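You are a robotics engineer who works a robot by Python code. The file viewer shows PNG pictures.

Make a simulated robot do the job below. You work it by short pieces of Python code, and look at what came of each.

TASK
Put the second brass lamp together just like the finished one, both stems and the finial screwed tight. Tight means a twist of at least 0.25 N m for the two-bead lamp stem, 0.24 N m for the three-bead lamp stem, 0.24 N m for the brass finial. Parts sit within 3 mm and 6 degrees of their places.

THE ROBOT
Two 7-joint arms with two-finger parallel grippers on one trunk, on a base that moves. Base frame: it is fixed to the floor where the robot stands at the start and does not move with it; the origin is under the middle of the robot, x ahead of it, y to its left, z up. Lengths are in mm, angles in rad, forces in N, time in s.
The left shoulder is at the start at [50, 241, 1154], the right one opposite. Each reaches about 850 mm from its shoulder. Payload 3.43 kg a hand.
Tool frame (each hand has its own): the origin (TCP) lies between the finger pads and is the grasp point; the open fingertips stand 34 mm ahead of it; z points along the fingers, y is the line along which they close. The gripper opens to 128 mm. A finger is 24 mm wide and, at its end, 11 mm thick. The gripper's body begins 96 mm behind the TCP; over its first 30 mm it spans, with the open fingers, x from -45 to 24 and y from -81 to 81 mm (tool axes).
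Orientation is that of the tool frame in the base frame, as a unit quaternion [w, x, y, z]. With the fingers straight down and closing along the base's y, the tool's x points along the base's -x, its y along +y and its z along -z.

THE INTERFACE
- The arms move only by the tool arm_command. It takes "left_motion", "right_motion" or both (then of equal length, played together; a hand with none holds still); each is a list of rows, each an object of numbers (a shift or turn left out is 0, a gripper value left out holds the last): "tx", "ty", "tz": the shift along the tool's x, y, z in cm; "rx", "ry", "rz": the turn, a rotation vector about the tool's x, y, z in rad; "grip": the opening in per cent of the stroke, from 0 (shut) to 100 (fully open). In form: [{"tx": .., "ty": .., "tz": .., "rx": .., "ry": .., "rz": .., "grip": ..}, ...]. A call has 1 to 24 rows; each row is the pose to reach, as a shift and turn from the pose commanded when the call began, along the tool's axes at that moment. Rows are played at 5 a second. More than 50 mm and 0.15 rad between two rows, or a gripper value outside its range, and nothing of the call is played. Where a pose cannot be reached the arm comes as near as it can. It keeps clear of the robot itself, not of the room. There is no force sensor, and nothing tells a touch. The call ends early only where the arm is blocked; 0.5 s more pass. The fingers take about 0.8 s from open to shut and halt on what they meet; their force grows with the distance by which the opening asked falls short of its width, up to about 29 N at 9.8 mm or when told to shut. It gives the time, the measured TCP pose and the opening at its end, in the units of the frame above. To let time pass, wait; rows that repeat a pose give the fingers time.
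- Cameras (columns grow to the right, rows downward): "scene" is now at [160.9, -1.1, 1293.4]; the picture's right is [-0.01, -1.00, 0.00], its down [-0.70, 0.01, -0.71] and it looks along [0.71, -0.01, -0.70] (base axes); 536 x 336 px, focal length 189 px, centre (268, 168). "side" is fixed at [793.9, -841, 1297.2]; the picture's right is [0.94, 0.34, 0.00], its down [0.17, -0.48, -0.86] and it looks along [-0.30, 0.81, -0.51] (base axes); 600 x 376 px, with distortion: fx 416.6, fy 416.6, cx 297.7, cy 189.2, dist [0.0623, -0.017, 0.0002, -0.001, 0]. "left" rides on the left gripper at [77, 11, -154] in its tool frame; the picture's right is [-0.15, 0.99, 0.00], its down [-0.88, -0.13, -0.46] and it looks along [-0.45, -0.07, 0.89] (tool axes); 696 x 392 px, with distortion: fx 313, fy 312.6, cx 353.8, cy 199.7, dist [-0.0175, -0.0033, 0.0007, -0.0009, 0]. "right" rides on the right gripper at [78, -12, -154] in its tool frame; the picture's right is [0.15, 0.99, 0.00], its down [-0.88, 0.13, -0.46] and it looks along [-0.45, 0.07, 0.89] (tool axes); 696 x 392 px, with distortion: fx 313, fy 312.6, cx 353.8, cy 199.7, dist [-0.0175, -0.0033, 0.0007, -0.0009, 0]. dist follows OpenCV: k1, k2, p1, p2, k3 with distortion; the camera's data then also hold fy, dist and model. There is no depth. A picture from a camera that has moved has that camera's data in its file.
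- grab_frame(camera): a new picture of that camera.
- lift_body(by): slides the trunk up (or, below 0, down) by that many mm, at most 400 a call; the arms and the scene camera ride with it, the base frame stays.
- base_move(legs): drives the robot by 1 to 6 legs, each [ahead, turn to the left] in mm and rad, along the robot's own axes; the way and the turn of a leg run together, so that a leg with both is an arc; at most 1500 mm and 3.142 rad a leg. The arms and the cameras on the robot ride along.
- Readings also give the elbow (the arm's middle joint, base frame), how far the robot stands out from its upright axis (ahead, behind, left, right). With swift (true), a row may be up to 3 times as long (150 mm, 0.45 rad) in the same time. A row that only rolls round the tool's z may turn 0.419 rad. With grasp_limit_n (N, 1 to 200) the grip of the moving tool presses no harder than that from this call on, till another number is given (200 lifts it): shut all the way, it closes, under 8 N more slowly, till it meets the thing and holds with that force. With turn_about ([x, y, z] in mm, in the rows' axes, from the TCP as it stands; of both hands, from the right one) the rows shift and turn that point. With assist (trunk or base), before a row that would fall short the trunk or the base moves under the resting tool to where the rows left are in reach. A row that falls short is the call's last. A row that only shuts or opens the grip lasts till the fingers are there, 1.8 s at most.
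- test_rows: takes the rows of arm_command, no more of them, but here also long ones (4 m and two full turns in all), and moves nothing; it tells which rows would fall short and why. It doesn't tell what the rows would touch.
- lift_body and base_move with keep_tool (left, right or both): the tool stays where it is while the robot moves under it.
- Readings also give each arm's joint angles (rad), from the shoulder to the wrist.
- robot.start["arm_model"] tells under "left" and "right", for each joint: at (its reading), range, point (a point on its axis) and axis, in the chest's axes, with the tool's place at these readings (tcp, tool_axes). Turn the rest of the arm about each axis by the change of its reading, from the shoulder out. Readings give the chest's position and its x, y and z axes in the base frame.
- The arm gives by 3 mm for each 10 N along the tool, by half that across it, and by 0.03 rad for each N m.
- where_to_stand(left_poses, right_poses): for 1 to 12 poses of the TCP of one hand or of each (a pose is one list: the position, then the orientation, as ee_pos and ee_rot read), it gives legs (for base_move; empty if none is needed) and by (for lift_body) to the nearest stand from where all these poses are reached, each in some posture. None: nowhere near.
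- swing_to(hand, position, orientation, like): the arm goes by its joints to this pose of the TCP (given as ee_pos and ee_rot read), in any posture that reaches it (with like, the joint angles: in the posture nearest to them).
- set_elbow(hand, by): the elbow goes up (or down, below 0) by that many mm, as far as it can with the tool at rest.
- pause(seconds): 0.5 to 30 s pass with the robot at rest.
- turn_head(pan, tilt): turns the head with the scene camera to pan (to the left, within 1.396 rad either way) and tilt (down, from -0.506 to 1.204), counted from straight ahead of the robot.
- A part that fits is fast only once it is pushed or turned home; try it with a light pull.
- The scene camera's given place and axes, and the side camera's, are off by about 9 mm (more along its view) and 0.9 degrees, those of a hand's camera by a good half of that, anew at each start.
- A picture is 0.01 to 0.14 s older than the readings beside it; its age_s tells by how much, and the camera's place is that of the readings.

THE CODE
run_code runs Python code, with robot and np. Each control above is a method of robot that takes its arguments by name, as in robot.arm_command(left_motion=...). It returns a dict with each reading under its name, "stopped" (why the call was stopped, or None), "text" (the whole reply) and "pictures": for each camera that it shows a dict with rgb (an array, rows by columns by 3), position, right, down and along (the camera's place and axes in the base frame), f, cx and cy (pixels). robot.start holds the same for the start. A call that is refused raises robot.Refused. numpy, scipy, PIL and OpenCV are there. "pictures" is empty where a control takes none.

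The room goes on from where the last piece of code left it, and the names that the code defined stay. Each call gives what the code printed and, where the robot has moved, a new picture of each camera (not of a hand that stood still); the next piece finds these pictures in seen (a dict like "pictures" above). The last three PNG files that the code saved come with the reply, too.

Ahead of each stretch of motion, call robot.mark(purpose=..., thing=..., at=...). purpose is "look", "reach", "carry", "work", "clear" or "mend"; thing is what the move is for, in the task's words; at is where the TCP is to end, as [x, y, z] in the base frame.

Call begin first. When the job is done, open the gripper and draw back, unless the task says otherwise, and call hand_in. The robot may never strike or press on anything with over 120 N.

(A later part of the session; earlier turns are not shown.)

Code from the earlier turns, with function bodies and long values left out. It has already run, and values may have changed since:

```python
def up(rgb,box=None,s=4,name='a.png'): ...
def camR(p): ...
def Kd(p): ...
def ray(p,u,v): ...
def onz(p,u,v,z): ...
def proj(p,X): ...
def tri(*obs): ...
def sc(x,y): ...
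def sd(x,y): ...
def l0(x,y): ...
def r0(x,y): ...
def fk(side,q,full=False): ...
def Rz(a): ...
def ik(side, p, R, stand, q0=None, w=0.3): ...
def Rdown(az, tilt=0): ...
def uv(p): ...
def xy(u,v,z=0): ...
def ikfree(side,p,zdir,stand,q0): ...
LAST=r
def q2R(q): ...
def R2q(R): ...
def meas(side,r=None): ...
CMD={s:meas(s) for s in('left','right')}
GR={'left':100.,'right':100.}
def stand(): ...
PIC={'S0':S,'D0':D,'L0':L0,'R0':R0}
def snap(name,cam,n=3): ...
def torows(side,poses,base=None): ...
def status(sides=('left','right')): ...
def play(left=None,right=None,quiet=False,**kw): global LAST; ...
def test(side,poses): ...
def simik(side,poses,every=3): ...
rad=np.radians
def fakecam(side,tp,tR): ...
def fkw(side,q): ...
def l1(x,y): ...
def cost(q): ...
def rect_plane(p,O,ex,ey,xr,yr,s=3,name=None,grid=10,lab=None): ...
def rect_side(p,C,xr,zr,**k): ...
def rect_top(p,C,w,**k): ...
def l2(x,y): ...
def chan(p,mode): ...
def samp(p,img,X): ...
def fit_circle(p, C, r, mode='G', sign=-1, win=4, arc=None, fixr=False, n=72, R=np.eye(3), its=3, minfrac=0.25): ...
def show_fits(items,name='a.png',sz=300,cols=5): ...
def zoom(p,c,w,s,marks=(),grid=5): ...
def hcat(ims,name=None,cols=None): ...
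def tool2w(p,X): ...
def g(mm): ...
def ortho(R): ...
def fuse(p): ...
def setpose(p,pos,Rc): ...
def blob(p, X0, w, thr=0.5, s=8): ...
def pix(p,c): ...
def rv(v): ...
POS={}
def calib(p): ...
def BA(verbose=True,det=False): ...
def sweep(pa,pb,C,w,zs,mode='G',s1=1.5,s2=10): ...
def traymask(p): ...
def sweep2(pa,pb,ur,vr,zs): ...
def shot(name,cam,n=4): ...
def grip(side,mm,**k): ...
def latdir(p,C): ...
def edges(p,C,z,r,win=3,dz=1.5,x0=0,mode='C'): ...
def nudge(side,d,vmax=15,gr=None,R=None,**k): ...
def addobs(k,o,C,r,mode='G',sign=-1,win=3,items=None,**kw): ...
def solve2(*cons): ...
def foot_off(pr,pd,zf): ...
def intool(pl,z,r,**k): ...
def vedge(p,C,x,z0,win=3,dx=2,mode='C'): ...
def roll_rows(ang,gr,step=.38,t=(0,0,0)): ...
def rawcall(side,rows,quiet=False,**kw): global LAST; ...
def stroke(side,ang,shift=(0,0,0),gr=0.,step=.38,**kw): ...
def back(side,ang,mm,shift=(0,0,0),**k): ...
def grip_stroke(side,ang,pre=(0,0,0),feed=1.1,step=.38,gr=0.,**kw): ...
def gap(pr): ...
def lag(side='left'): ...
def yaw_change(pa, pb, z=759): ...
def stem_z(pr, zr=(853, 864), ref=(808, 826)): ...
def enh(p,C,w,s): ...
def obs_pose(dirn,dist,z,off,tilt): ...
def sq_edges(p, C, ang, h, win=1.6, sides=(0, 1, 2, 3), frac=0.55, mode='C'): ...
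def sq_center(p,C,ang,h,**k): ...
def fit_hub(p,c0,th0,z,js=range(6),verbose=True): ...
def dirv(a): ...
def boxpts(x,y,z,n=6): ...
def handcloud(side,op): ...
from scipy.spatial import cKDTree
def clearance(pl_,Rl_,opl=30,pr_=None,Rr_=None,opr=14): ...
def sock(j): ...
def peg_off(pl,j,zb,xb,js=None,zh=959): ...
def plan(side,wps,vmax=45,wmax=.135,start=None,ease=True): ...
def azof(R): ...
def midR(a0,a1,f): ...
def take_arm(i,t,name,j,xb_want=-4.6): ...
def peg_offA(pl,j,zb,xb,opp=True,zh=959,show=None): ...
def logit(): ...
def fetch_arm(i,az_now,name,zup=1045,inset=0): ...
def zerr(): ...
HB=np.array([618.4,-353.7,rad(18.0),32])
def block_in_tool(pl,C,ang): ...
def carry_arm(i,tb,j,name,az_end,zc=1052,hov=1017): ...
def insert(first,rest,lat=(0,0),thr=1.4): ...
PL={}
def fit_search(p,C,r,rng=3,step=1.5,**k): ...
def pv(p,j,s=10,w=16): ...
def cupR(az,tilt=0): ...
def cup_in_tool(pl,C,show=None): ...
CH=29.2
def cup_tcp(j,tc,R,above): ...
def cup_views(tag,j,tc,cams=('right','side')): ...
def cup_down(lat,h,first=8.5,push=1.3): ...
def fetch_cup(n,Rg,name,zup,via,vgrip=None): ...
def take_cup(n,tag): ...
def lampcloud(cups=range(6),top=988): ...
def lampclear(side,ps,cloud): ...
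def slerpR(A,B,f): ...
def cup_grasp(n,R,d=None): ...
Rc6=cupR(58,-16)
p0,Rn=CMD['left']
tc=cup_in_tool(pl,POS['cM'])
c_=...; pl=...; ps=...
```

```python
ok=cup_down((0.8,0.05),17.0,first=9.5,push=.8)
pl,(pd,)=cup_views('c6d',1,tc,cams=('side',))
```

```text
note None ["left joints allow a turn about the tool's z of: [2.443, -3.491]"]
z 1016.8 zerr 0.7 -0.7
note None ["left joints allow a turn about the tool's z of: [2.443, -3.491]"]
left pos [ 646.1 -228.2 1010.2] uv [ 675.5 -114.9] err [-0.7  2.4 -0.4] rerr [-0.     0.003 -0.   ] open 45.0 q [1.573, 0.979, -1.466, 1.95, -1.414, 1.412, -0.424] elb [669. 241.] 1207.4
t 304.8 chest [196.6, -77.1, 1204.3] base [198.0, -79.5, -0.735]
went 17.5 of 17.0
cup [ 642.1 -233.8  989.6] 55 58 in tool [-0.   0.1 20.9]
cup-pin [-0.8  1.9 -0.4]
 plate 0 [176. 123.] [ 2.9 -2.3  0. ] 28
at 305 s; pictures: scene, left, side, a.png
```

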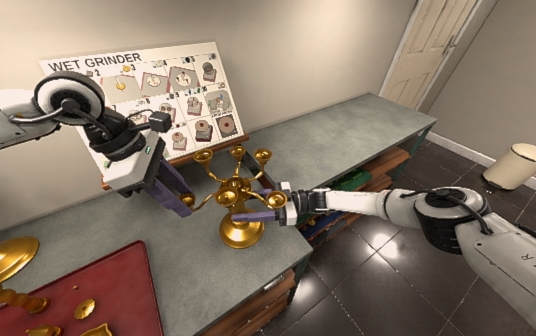

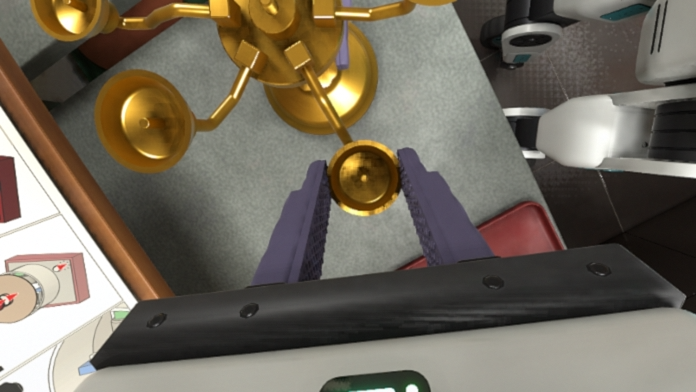

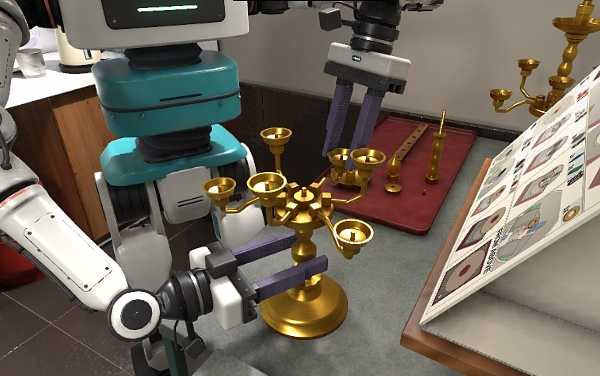

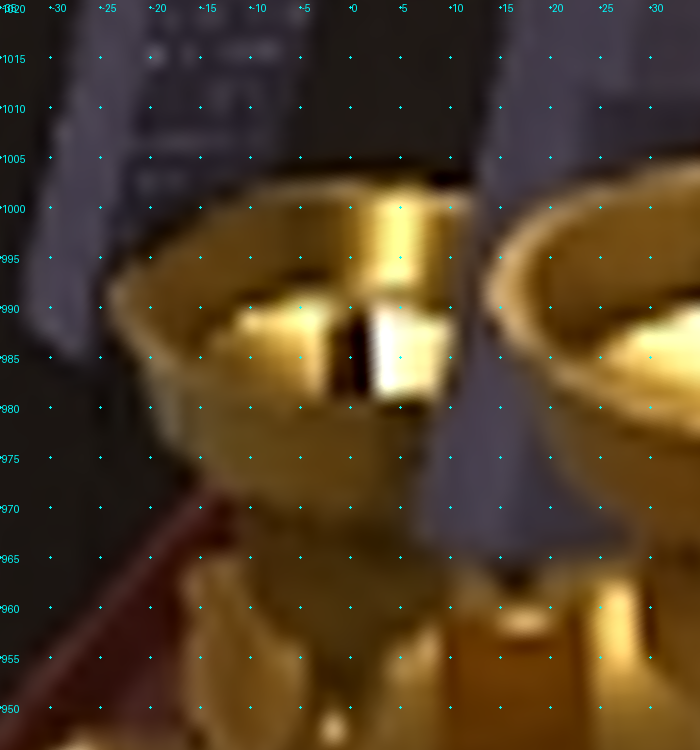

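```python
S3=np.array([785.,145,0])
ims=[rect_side(PIC[k],S3,(-30,30),(755,965),s=4.5,grid=10) for k in ('Dc6d','Rs0','Lc5','Lc6','R20')]
hcat(ims,'a.png')
FI=xy(655,245,0)
ims=[rect_side(PIC[k],FI,(-30,30),(755,865),s=5,grid=10) for k in ('Dc6d','Rs0','Lc5','Lc6','R20')]
hcat(ims,'b.png');print(FI)
for k in ('Dc6d','Rs0','Lc5','Lc6','R20'): print(k,latdir(PIC[k],S3).round(2),latdir(PIC[k],FI).round(2))
```

```text
[687.1 129.9   0. ]
Dc6d [1. 0. 0.] [1.  0.1 0. ]
Rs0 [ 0.9 -0.4  0. ] [ 1.  -0.3  0. ]
Lc5 [ 0.8 -0.6  0. ] [ 0.9 -0.4  0. ]
Lc6 [-0.1 -1.   0. ] [-0.2 -1.   0. ]
R20 [ 0.8 -0.5  0. ] [ 0.9 -0.4  0. ]
at 305 s; pictures: a.png, b.png
```

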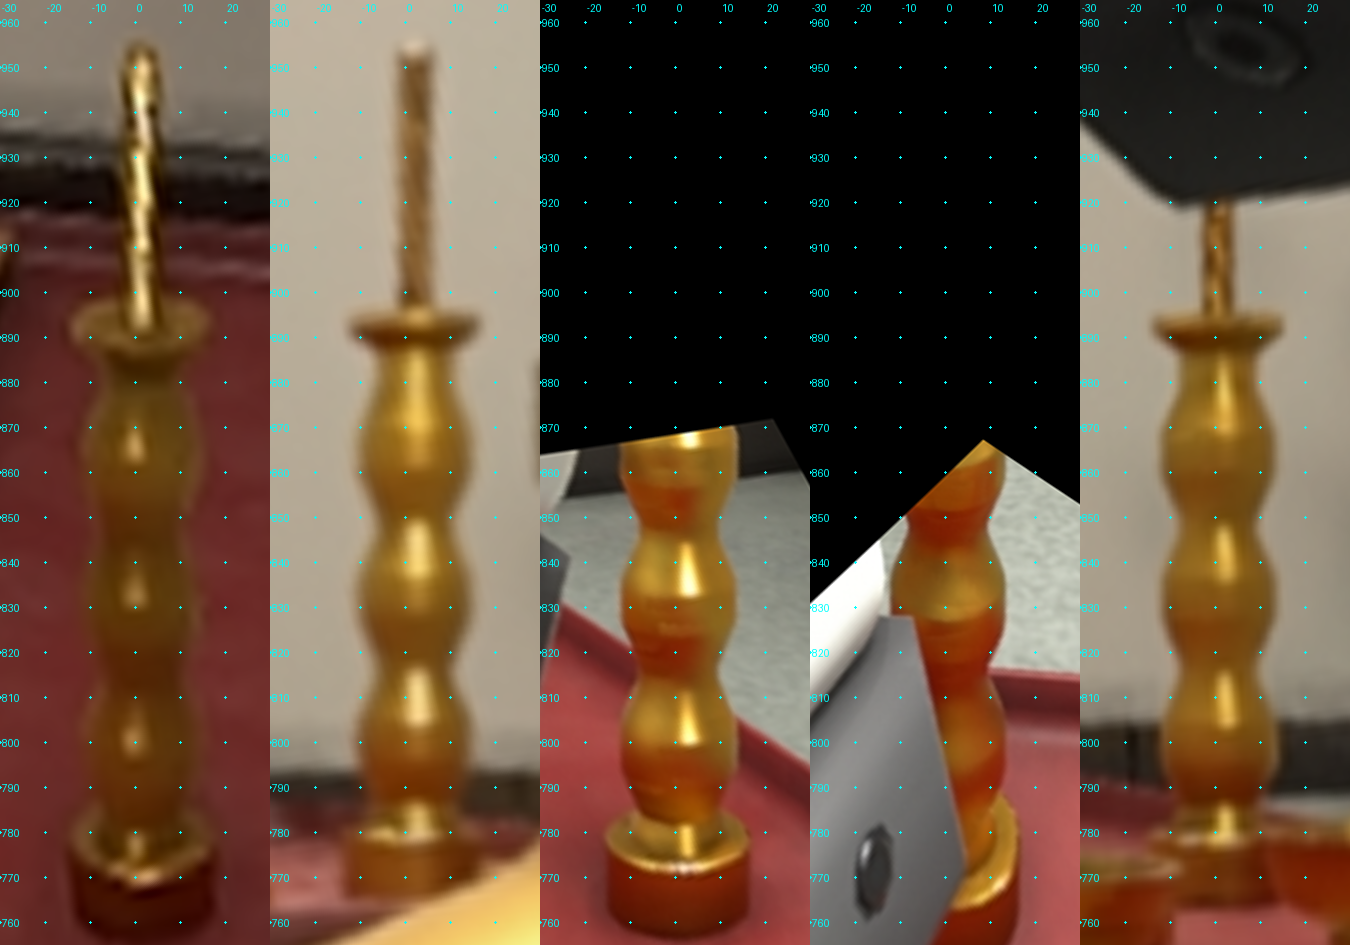

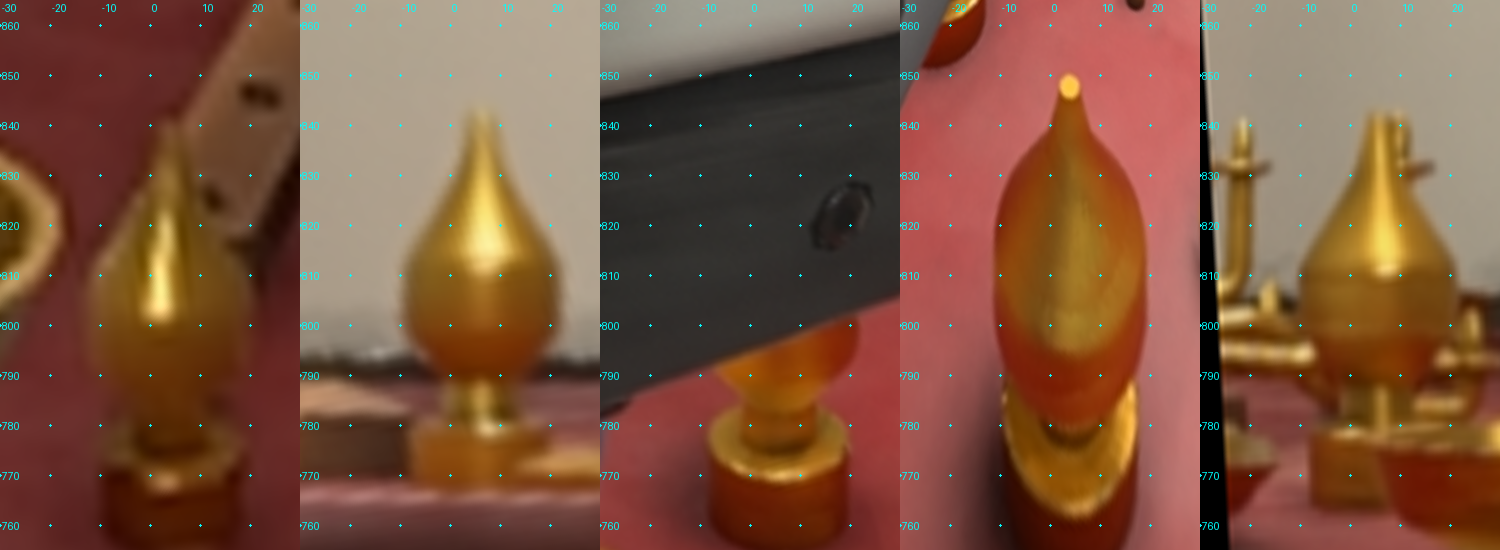

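```python
S3=np.array([785.7,144.4,894.]);FI=np.array([691.3,125.2,843.])
p0,Rn=CMD['left'];R3=Rdown(rad(232))
robot.mark(purpose='clear',thing='cup',at=(p0*[1,1,0]+[0,0,1070]).tolist())
grip('left',60,quiet=True)
tg=S3+[0,0,0.5]
robot.mark(purpose='reach',thing='three-bead lamp stem',at=tg.tolist())
ps=plan('left',[(p0+[0,0,22],None,None,20),(p0+[0,8,52],None,None),(xy(700,40,1050),cupR(125,-4),None),(xy(740,235,1025),cupR(205),g(50)),(tg+[0,0,100],R3,g(46)),(tg+[0,0,25],None,None,35),(tg,None,g(44),12)],wmax=.14)
c_=lampclear('left',ps,lampcloud());print(c_);simik('left',ps,4);test('left',ps)
```

```text
note None ["left joints allow a turn about the tool's z of: [2.443, -3.491]"]
[3, 23, 36, 38, 41, 49, 58, 65, 75, 86, 99, 116, 134, 153, 174, 193, 212, 232, 253, 271, 288, 300, 312, 327, 334, 327, 323, 322, 322, 322]
0 [ 676 -117] 1020 0.0 [ 1.59  0.97 -1.46  1.94 -1.4   1.43 -0.43] [670 239] 1210
4 [682 -63] 1058 0.0 [ 1.68  1.11 -1.42  2.03 -1.36  1.56 -0.08] [652 278] 1225
8 [694   5] 1052 0.0 [ 1.71  1.26 -1.43  2.11 -1.42  1.66  0.38] [627 319] 1222
12 [707  78] 1045 0.0 [ 1.71  1.44 -1.45  2.13 -1.45  1.73  0.75] [591 360] 1215
16 [723 154] 1035 0.0 [ 1.69  1.63 -1.46  2.07 -1.48  1.76  1.04] [545 396] 1206
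20 [739 230] 1025 0.0 [ 1.68  1.76 -1.47  1.94 -1.52  1.77  1.32] [509 416] 1202
24 [749 276] 983 0.0 [ 1.63  1.83 -1.57  1.86 -1.57  1.63  1.66] [488 424] 1200
28 [749 276] 898 0.0 [ 1.54  1.81 -1.77  1.83 -1.62  1.35  1.67] [495 422] 1202
29 [749 276] 894 0.0 [ 1.54  1.81 -1.78  1.83 -1.63  1.33  1.67] [496 421] 1202
30 rows; every row is in reach
at 306 s; pictures: scene, left, side
```

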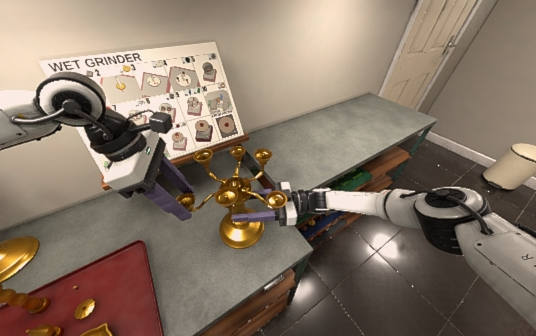

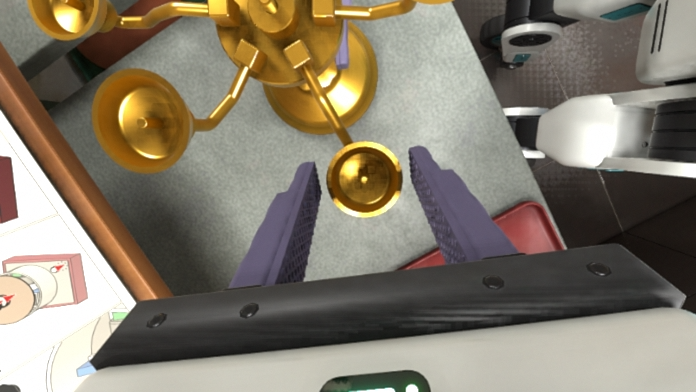

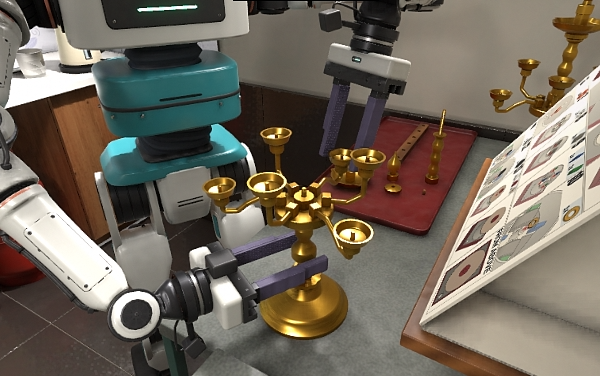

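```python
play(left=ps)
def circ_in_tool(pl,C,r,win=2.5,fixr=False,show=None,arcs=((125,235),(-40,40))):
    tp,tR=pl['best'];az=np.degrees(azof(tR))
    f=fit_circle(pl,C,r,'C',win=win,arc=[(az+a,az+b) for a,b in arcs],fixr=fixr,n=90)
    t=tR.T@(f['C']-tp);print('circle',f['C'].round(2),round(f['r'],2),f['n'],f['tot'],'in tool',t.round(2))
    if show: show_fits([(pl,f,'')],show,sz=600)
    return t,f
pl=shot('Ls3','left');t,f=circ_in_tool(pl,S3,14.7,show='a.png',arcs=((60,300),))
t2,f2=circ_in_tool(pl,S3*[1,1,0]+[0,0,779],16,show='b.png',arcs=((100,260),))
```

```text
note None ["left joints allow a turn about the tool's z of: [3.84, -2.094]"]
note None ["left joints allow a turn about the tool's z of: [4.538, -1.222]"]
left pos [783.3 146.1 894.2] uv [747.  277.3] err [-2.4  1.7 -0.3] rerr [-0.003  0.001 -0.001] open 44.2 q [1.552, 1.817, -1.778, 1.834, -1.625, 1.351, 1.667] elb [495. 421.] 1199.0
t 312.6 chest [197.5, -76.4, 1199.9] base [198.0, -79.5, -0.735]
circle [785.4 144.8 894. ] 15.1 57 60 in tool [0.1 1.4 0.1]
circle [785.8 145.7 779. ] 15.27 40 40 in tool [  1.2   1.1 115.1]
at 313 s; pictures: scene, left, side, a.png, b.png
```

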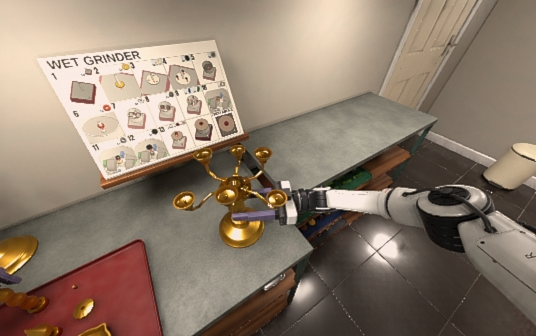

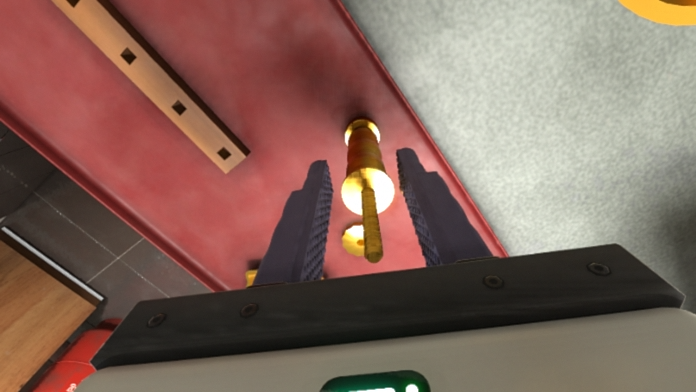

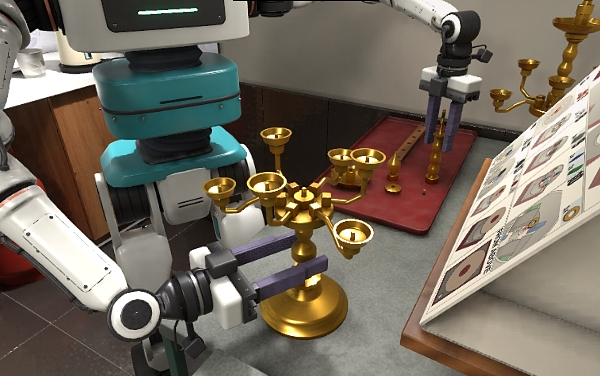

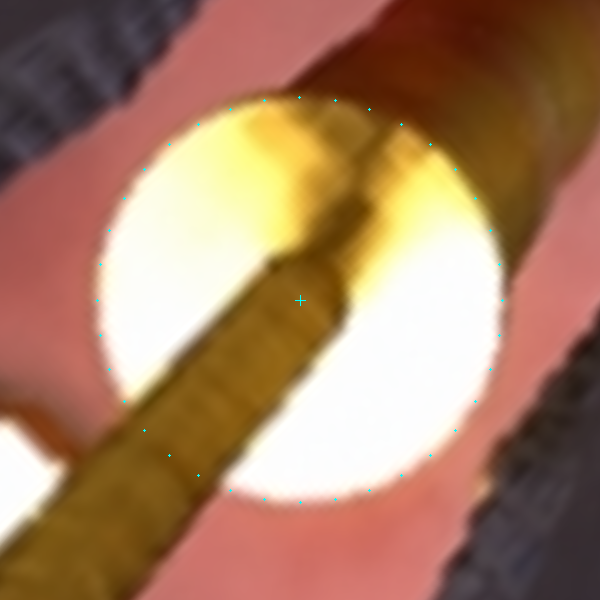

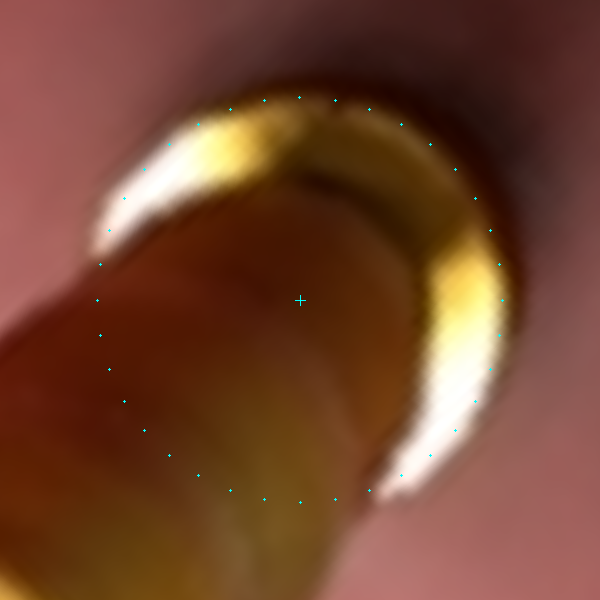

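```python
p0,Rn=CMD['left'];p1=p0+Rn@np.array([0.1,0.9,0])
play(left=[(p1,Rn,GR['left']),(p1,Rn,0.)])
pl=shot('Ls3g','left');ts,f=circ_in_tool(pl,S3,15,arcs=((125,235),(-45,-20),(20,45)),fixr=True)
tf,f2=circ_in_tool(pl,S3*[1,1,0]+[0,0,779],15.3,show='b.png',arcs=((100,260),),fixr=True)
```

```text
note None ["left joints allow a turn about the tool's z of: [4.538, -1.222]"]
left pos [786.2 144.9 892.9] uv [750.1 276.6] err [-0.3  1.  -1.6] rerr [-0.003  0.001 -0.001] open 29.3 q [1.55, 1.812, -1.777, 1.829, -1.623, 1.351, 1.665] elb [498. 421.] 1197.3
t 313.5 chest [197.4, -76.4, 1199.9] base [197.9, -79.5, -0.735]
circle [787.  144.4 894. ] 15 39 42 in tool [-0.   0.1 -0.8]
circle [787. 145. 779.] 15.3 40 40 in tool [  0.7  -0.3 114.2]
at 314 s; pictures: scene, left, side, b.png
```

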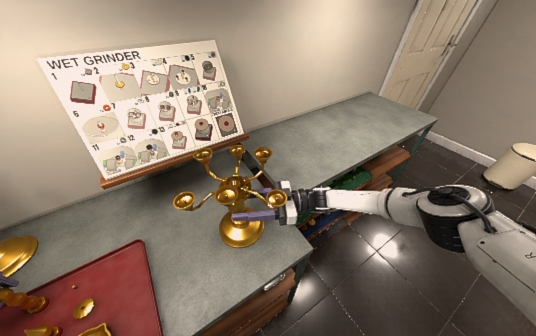

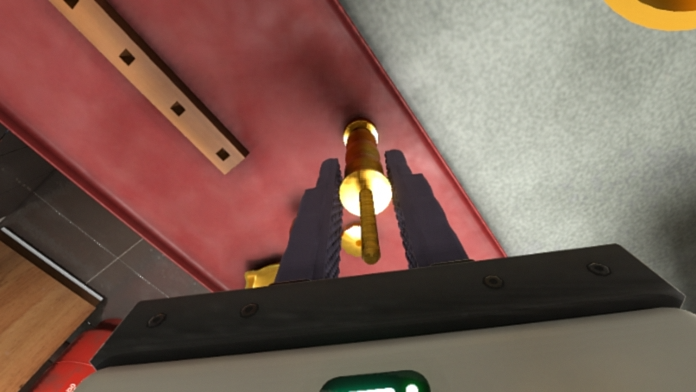

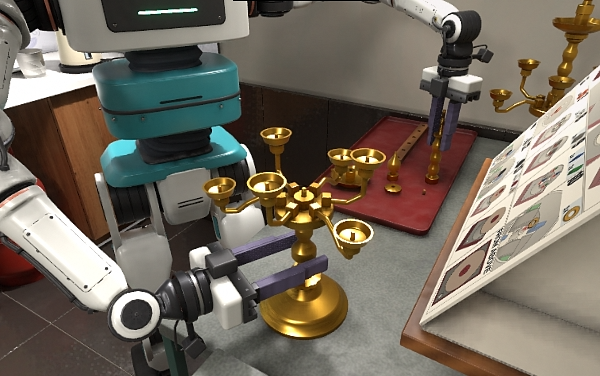

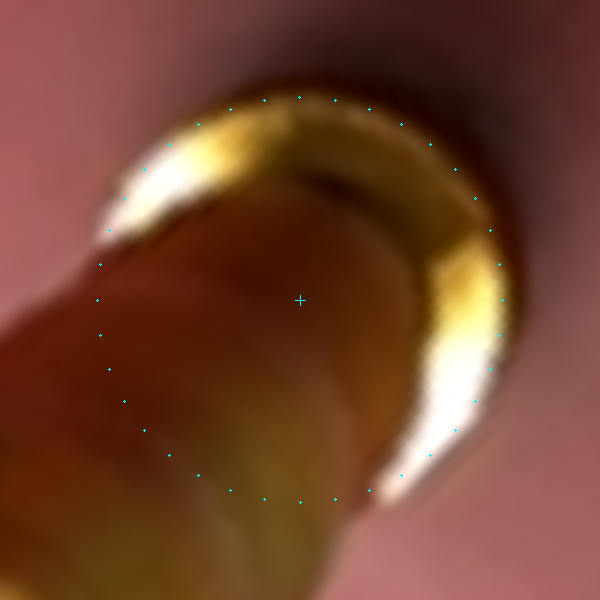

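```python
p0,Rn=CMD['left'];AX=np.array([HB[0],HB[1],0.])
tg=AX+[0,0,993+130.2]-Rn@np.array([0.4,-0.1,0])
robot.mark(purpose='carry',thing='three-bead lamp stem onto the stud',at=(tg-[0,0,13]).tolist())
ps=plan('left',[(p0+[0,0,20],None,None,9),(p0+[0,0,50],None,None,30),(xy(720,170,1045),None,None),(xy(682,-40,1143),None,None),(tg*[1,1,0]+[0,0,1143],None,None,36),(tg+[0,0,8],None,None,12),(tg,None,None,4)],vmax=42)
test('left',ps);simik('left',ps,4)
T=cKDTree(lampcloud());sc=np.array([[r*np.cos(a),r*np.sin(a),z] for z,r in[(130,16),(114,16),(90,13),(60,13)] for a in np.linspace(0,6.28,24)])
print([int(T.query(sc@R.T+p)[0].min()) for p,R,_ in ps])
```

```text
23 rows; every row is in reach
0 [750 275] 898 0.0 [ 1.55  1.81 -1.77  1.83 -1.62  1.37  1.67] [495 423] 1196
4 [740 240] 977 0.0 [ 1.64  1.8  -1.58  1.94 -1.56  1.63  1.79] [500 421] 1196
8 [709 112] 1071 0.0 [ 1.78  1.47 -1.42  2.06 -1.38  1.88  2.26] [583 368] 1213
12 [682 -34] 1140 0.0 [ 1.88  0.96 -1.37  1.89 -1.24  1.94  2.65] [663 242] 1262
16 [ 673 -175] 1143 0.0 [ 1.87  0.52 -1.41  1.55 -1.31  1.88  2.73] [676 110] 1284
20 [ 669 -243] 1127 0.0 [ 1.84  0.32 -1.45  1.33 -1.36  1.83  2.7 ] [664  46] 1283
22 [ 669 -243] 1123 0.0 [ 1.84  0.32 -1.45  1.34 -1.36  1.82  2.7 ] [665  46] 1281
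[398, 395, 390, 375, 340, 305, 272, 237, 200, 160, 122, 85, 52, 26, 23, 23, 26, 28, 26, 17, 14, 13, 12]
at 314 s; pictures: scene, side
```

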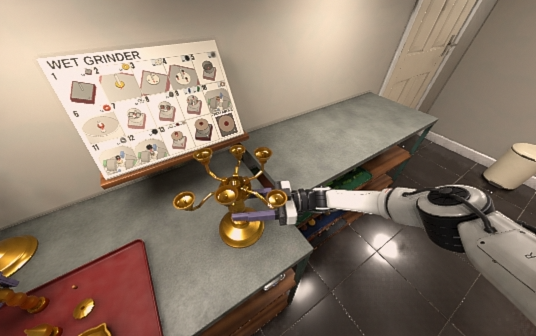

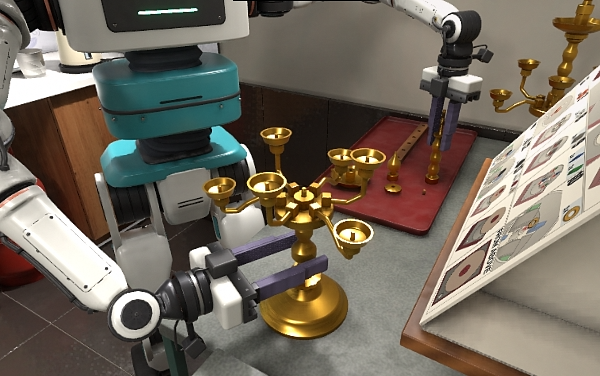

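```python
play(left=ps);status(('right',))
pr=shot('Rs1','right');pd=shot('Ds1','side');pl=shot('Ls3h','left')
def bead_off(pr):
    x,r=edges(pr,AX,873,20,win=3,dz=2);e=latdir(pr,AX);tp,tR=pr['best'];t=tR.T@(AX+e*x+[0,0,873]-tp);print('bead',round(x,2),round(r,2),'in tool',t.round(2));return t
tb_=bead_off(pr)
hcat([rect_side(pd,AX,(-35,35),(950,1030),s=9,grid=5),rect_side(pl,AX,(-35,35),(950,1030),s=9,grid=5)],'a.png')
```

```text
note None ["left joints allow a turn about the tool's z of: [5.585, -0.349]"]
left pos [ 616.8 -355.5 1123.5] uv [ 668.3 -245.3] err [-1.4 -1.4  0.3] rerr [-0.003  0.001 -0.001] open 29.3 q [1.974, 0.319, -1.662, 1.333, -1.206, 1.695, 2.663] elb [653.  51.] 1312.8
t 318.4 chest [197.2, -77.0, 1197.3] base [198.0, -79.5, -0.735]
right pos [ 607.9 -369.3  873.6] uv [ 661.9 -260.4] err [-0.  -2.2  0. ] rerr [ 0.001  0.003 -0.002] open 64.1 q [1.19, 0.264, -2.096, 0.883, -2.646, -1.094, -2.365] elb [ 320. -478.] 1076.1
t 318.4 chest [197.2, -77.0, 1197.3] base [198.0, -79.5, -0.735]
bead -0.3 20.0 in tool [-0.3  1.5 18.4]
at 318 s; pictures: scene, left, side, a.png
```

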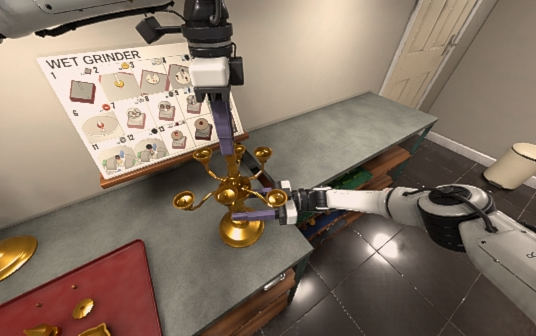

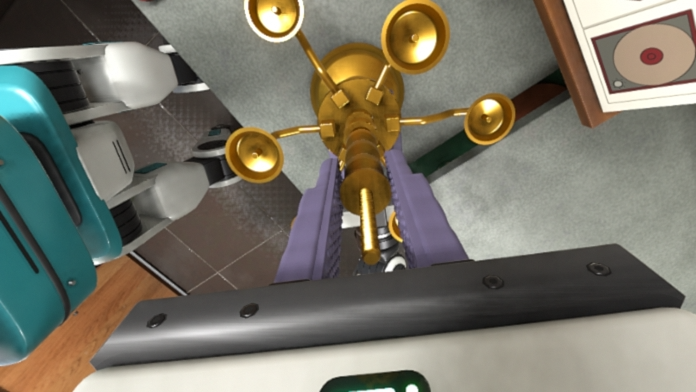

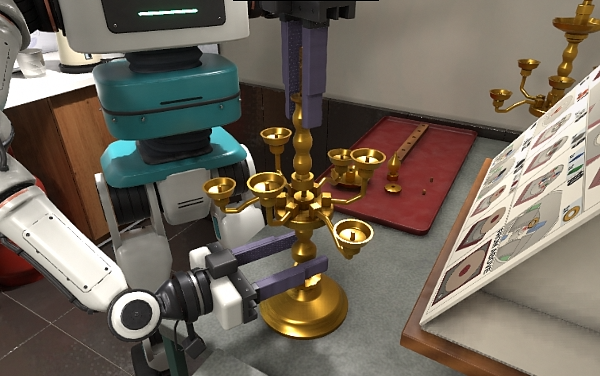

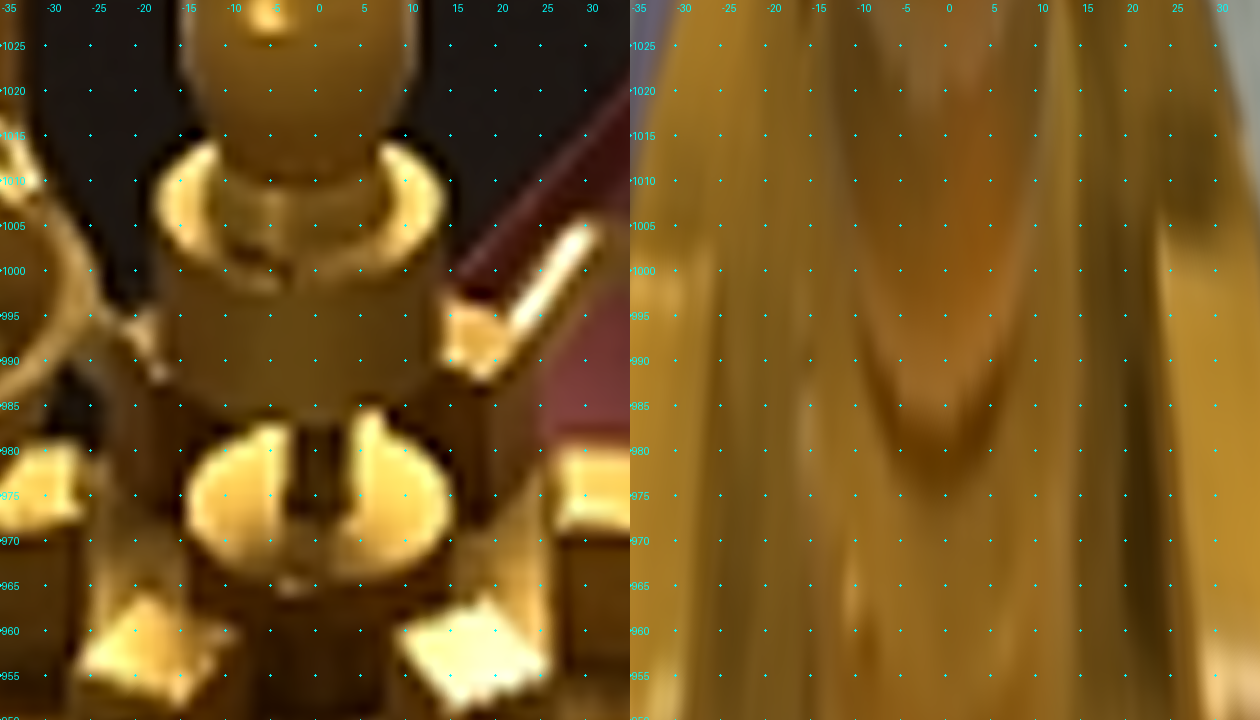

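```python
pR,RR_=CMD['right'];p1=pR+RR_@np.array([0,1.1,0])
robot.mark(purpose='work',thing='hold the lamp by its two-bead stem',at=p1.tolist())
play(right=[(p1,RR_,g(48)),(p1,RR_,g(48))],quiet=True)
pr=shot('Rs2','right');tb_=bead_off(pr)
```

```text
note None ["right joints allow a turn about the tool's z of: [5.411, -0.698]"]
bead -0.95 20.05 in tool [-0.2 -0.  18.5]
at 319 s; pictures: scene, right, side
```

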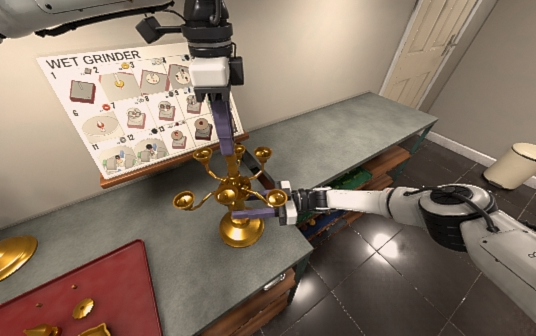

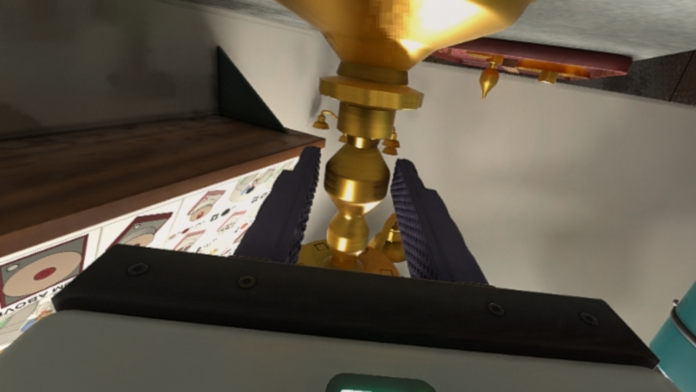

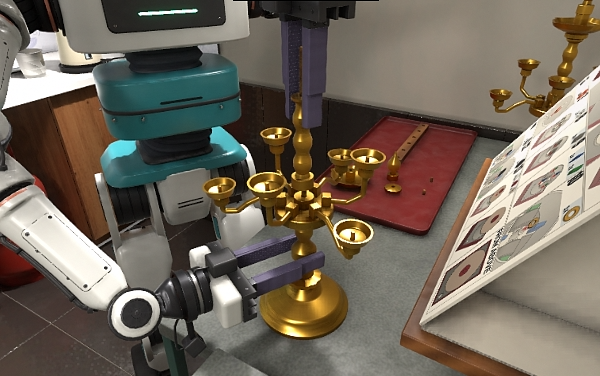

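```python
pR,RR_=CMD['right'];play(right=[(pR,RR_,0.)],grasp_limit_n=200)
def hub_from_left(pl,show=None):
    tp,tR=pl['best'];az=np.degrees(azof(tR));out=[];its=[]
    for k in range(6):
        X=PL[k]+[0,0,CH];px=proj(pl,X)[0]
        if not(20<px[0]<676 and 5<px[1]<215) or (290<px[0]<450 and px[1]>140): continue
        f=fit_circle(pl,X,24.3,'C',win=3,fixr=True,n=72)
        if f and f['n']>35: out.append(f['C']-X);print(' cup',k,(f['C']-X).round(2),f['n']);its.append((pl,f,str(k)))
    f=fit_circle(pl,AX+[0,0,958.5],43.3,'C',win=2,arc=[(az+180-100,az+180+100)],fixr=True,n=120);print(' hub',(f['C']-AX-[0,0,958.5]).round(2),f['n'],f['tot']);its.append((pl,f,'hub'))
    if show: show_fits(its,show,sz=280)
    return np.mean(out,0),f['C']-AX-[0,0,958.5]
pd=shot('Ds2','side');pl=shot('Ls3h2','left')
hub_from_left(pl,'b.png')
tp,tR=pl['best'];ts,f=circ_in_tool(pl,tp+tR@[0,0,-.8],15,arcs=((125,235),(-45,-20),(20,45)),fixr=True)
tf,f2=circ_in_tool(pl,tp+tR@[0.5,0,114.2],15.3,arcs=((100,260),),fixr=True,show='c.png');print('foot-axis',(f2['C']-AX).round(2),'model',(tp+tR@[0.6,-.3,130.2]-AX).round(2))
print('D foot',edges(pd,AX,1008,16,win=3.5,dz=1),'boss',edges(pd,AX,974.5,14.8,win=3,dz=1),latdir(pd,AX))
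hcat([rect_side(pd,AX,(-35,35),(950,1030),s=9,grid=5),rect_top(pl,AX+[0,0,975],45,s=8,grid=5)],'a.png')
```

```text
note None ["right joints allow a turn about the tool's z of: [5.411, -0.698]"]
right pos [ 606.7 -368.1  874.1] uv [ 660.5 -259.5] err [-0.4 -1.7  0.5] rerr [0.002 0.002 0.001] open 38.8 q [1.192, 0.269, -2.096, 0.894, -2.646, -1.089, -2.367] elb [ 321. -477.] 1076.4
t 320.4 chest [197.1, -76.8, 1197.3] base [197.9, -79.5, -0.735]
 cup 0 [1.  0.2 0. ] 47
 cup 1 [-0.1  1.4  0. ] 40
 cup 2 [-1.9 -0.1  0. ] 46
 cup 5 [ 1.7 -1.9  0. ] 50
 hub [-0.1 -0.7  0. ] 34 67
circle [ 618.1 -355.2 1124.3] 15 36 42 in tool [ 0.4  0.2 -0.8]
circle [ 617.3 -354.8 1009.3] 15.3 23 40 in tool [  0.4  -0.7 114.2]
foot-axis [  -1.1   -1.1 1009.3] model [ -0.7  -1.2 993.3]
D foot (np.float64(-1.75), np.float64(15.95)) boss (np.float64(0.34999999999999964), np.float64(14.55)) [0.9 0.3 0. ]
at 320 s; pictures: scene, right, side, b.png, c.png, a.png
```

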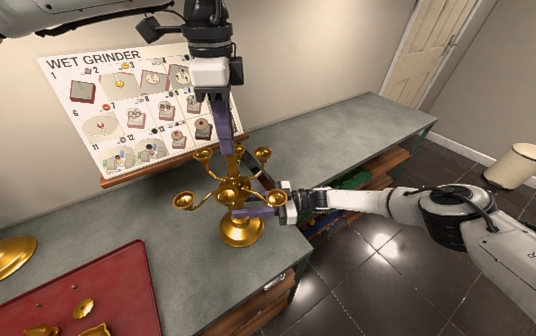

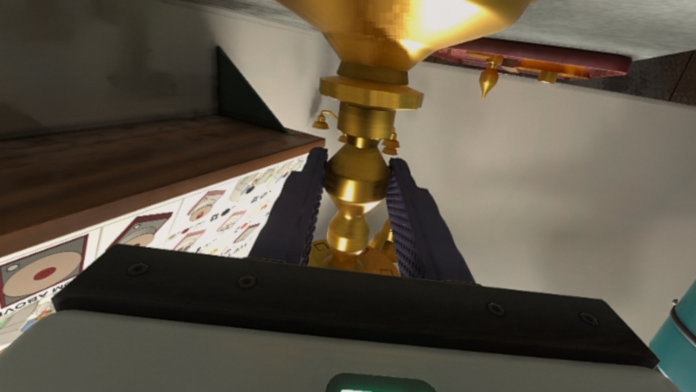

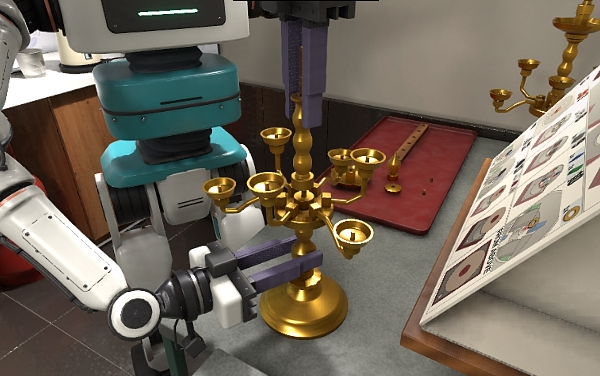

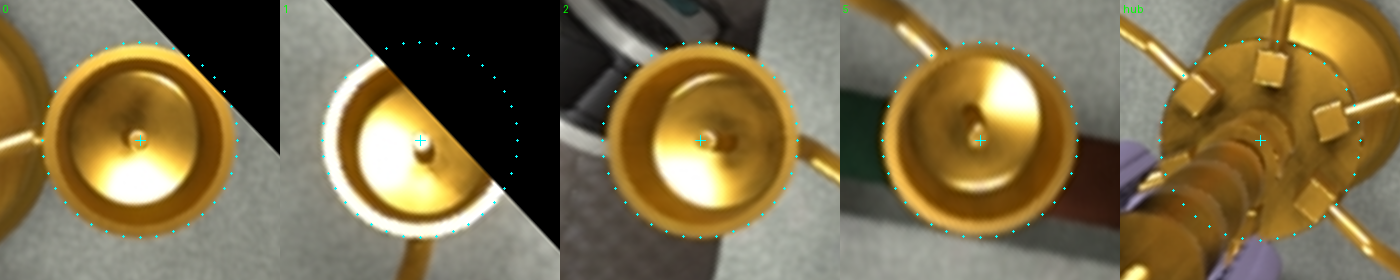

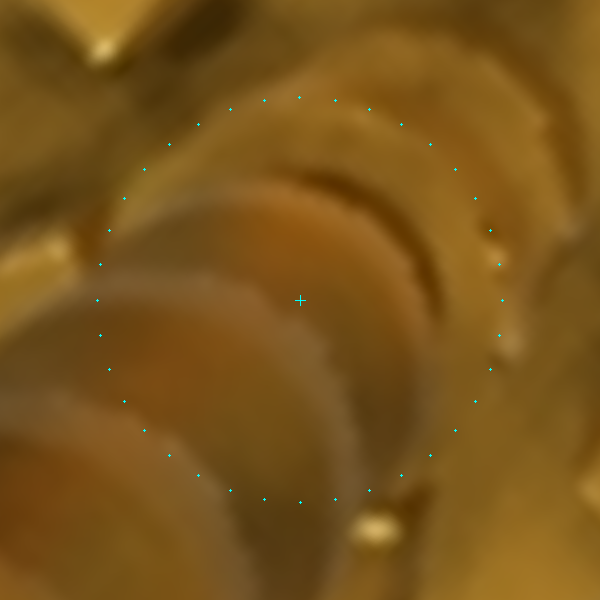

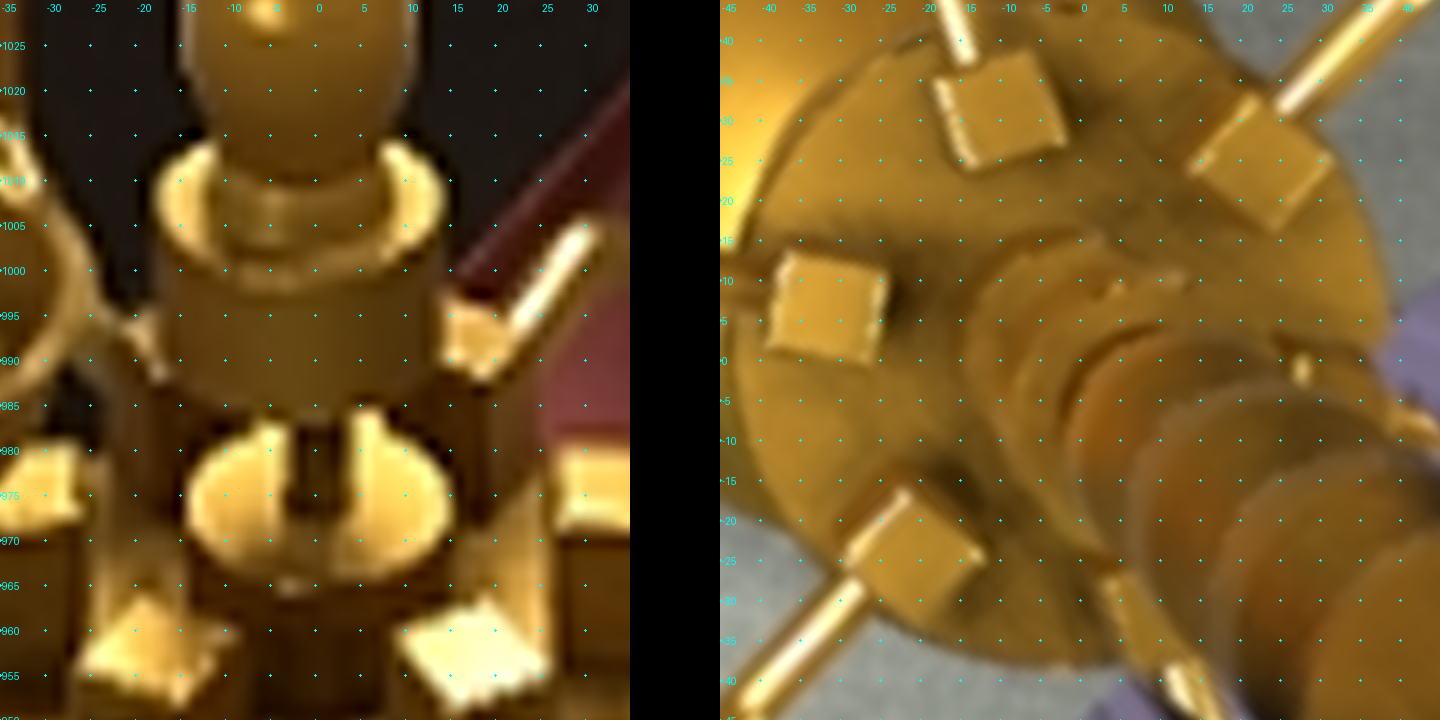

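```python
for z,r in [(1008,16),(1029,12.7),(1062,12.7),(974.5,14.8),(980,3.8),(952,43.3),(873,20),(912,14)]: print(z,np.round(edges(pd,AX,z,r,win=3.2,dz=1.5),2))
for z,r in [(974.5,14.8),(873,20),(912,14),(830,16)]: print('before',z,np.round(edges(PIC['Ds0'],AX,z,r,win=3.2,dz=1.5),2))
# same pixels in the hand camera before and after the carry
a=PIC['Ls3g'];hcat([zoom(a,(365,160),55,6,grid=0),zoom(pl,(365,160),55,6,grid=0)],'a.png')
for P_ in (a,pl):
    tp,tR=P_['best']
    for z,r in [(27,12.7),(60,12.7),(93,12.7),(114.2,9)]:
        f=fit_circle(P_,tp+tR@[0.4,0,z],r,'C',win=1.6,arc=[(52-50,52+50)],fixr=True,n=120)
        print(z,(tR.T@(f['C']-tp)).round(2),f['n'],f['tot'])
```

```text
1008 [-1.8 15.8]
1029 [-1.9 13.2]
1062 [-1.9 12.9]
974.5 [ 0.3 14.6]
980 [0.6 3.8]
952 [-0.2 43.9]
873 [-0.2 19.5]
912 [ 0.6 13.8]
before 974.5 [ 0.3 14.6]
before 873 [ 0.6 20.2]
before 912 [ 0.6 13.8]
before 830 [-1.6 17.1]
27 [-0.6 -0.2 27. ] 19 34
60 [ 1.7  0.1 60. ] 28 34
93 [ 1.3 -0.  93. ] 21 34
114.2 [  1.   -2.  114.2] 19 34
27 [ 0.7  2.4 27. ] 18 34
60 [ 1.7 -0.  60. ] 34 34
93 [ 1.  -0.1 93. ] 28 34
114.2 [ -0.2  -0.2 114.2] 31 34
at 320 s; pictures: a.png
```

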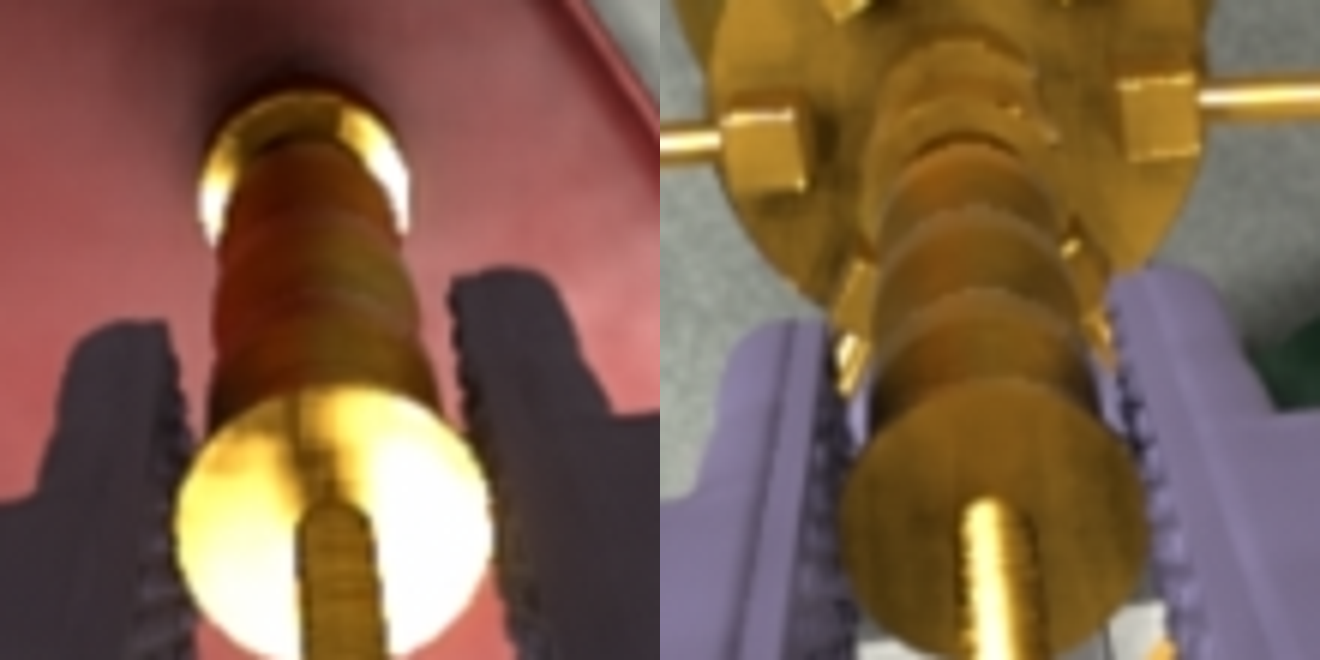

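```python
robot.mark(purpose='carry',thing='three-bead lamp stem onto the stud',at=(AX+[0,0,1110]).tolist())
nudge('left',[1.0,0.85,-2.2],vmax=1.5)
def s3_check(tag,zb=None):
    pd=shot('D'+tag,'side');pl=shot('L'+tag,'left');tp,tR=pl['best'];zb=tp[2]-130.2
    m,h=hub_from_left(pl);print('model',(tp+tR@[0.5,-.2,130.2]-AX).round(2))
    print('D foot',np.round(edges(pd,AX,zb+15,16,win=3.2,dz=1),2),'bead',np.round(edges(pd,AX,zb+36,13,win=3.2,dz=1.5),2),'boss',np.round(edges(pd,AX,974.5,14.8,win=3,dz=1),2))
    hcat([rect_side(pd,AX,(-35,35),(950,1030),s=9,grid=5),rect_top(pl,AX+[0,0,975],45,s=8,grid=5)],'a.png');return pl,pd
pl,pd=s3_check('s3i')
```

```text
note None ["left joints allow a turn about the tool's z of: [5.585, -0.349]"]
left pos [ 618.7 -353.7 1122.4] uv [ 669.9 -243.2] err [-0.5 -0.5  1.4] rerr [-0.003  0.001 -0.003] open 29.3 q [1.97, 0.325, -1.663, 1.34, -1.21, 1.693, 2.662] elb [656.  57.] 1313.4
t 321.5 chest [197.1, -76.8, 1197.3] base [197.9, -79.5, -0.735]
 cup 0 [ 1.4 -0.2  0. ] 55
 cup 1 [0.4 1.1 0. ] 42
 cup 2 [-1.7 -0.4  0. ] 51
 cup 5 [ 1.8 -1.7  0. ] 51
 hub [0.5 0.5 0. ] 31 67
model [  1.2  -0.4 991.6]
D foot [ 0.2 15.6] bead [ 0.2 13.4] boss [ 0.3 14.6]
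at 322 s; pictures: scene, side, a.png
```

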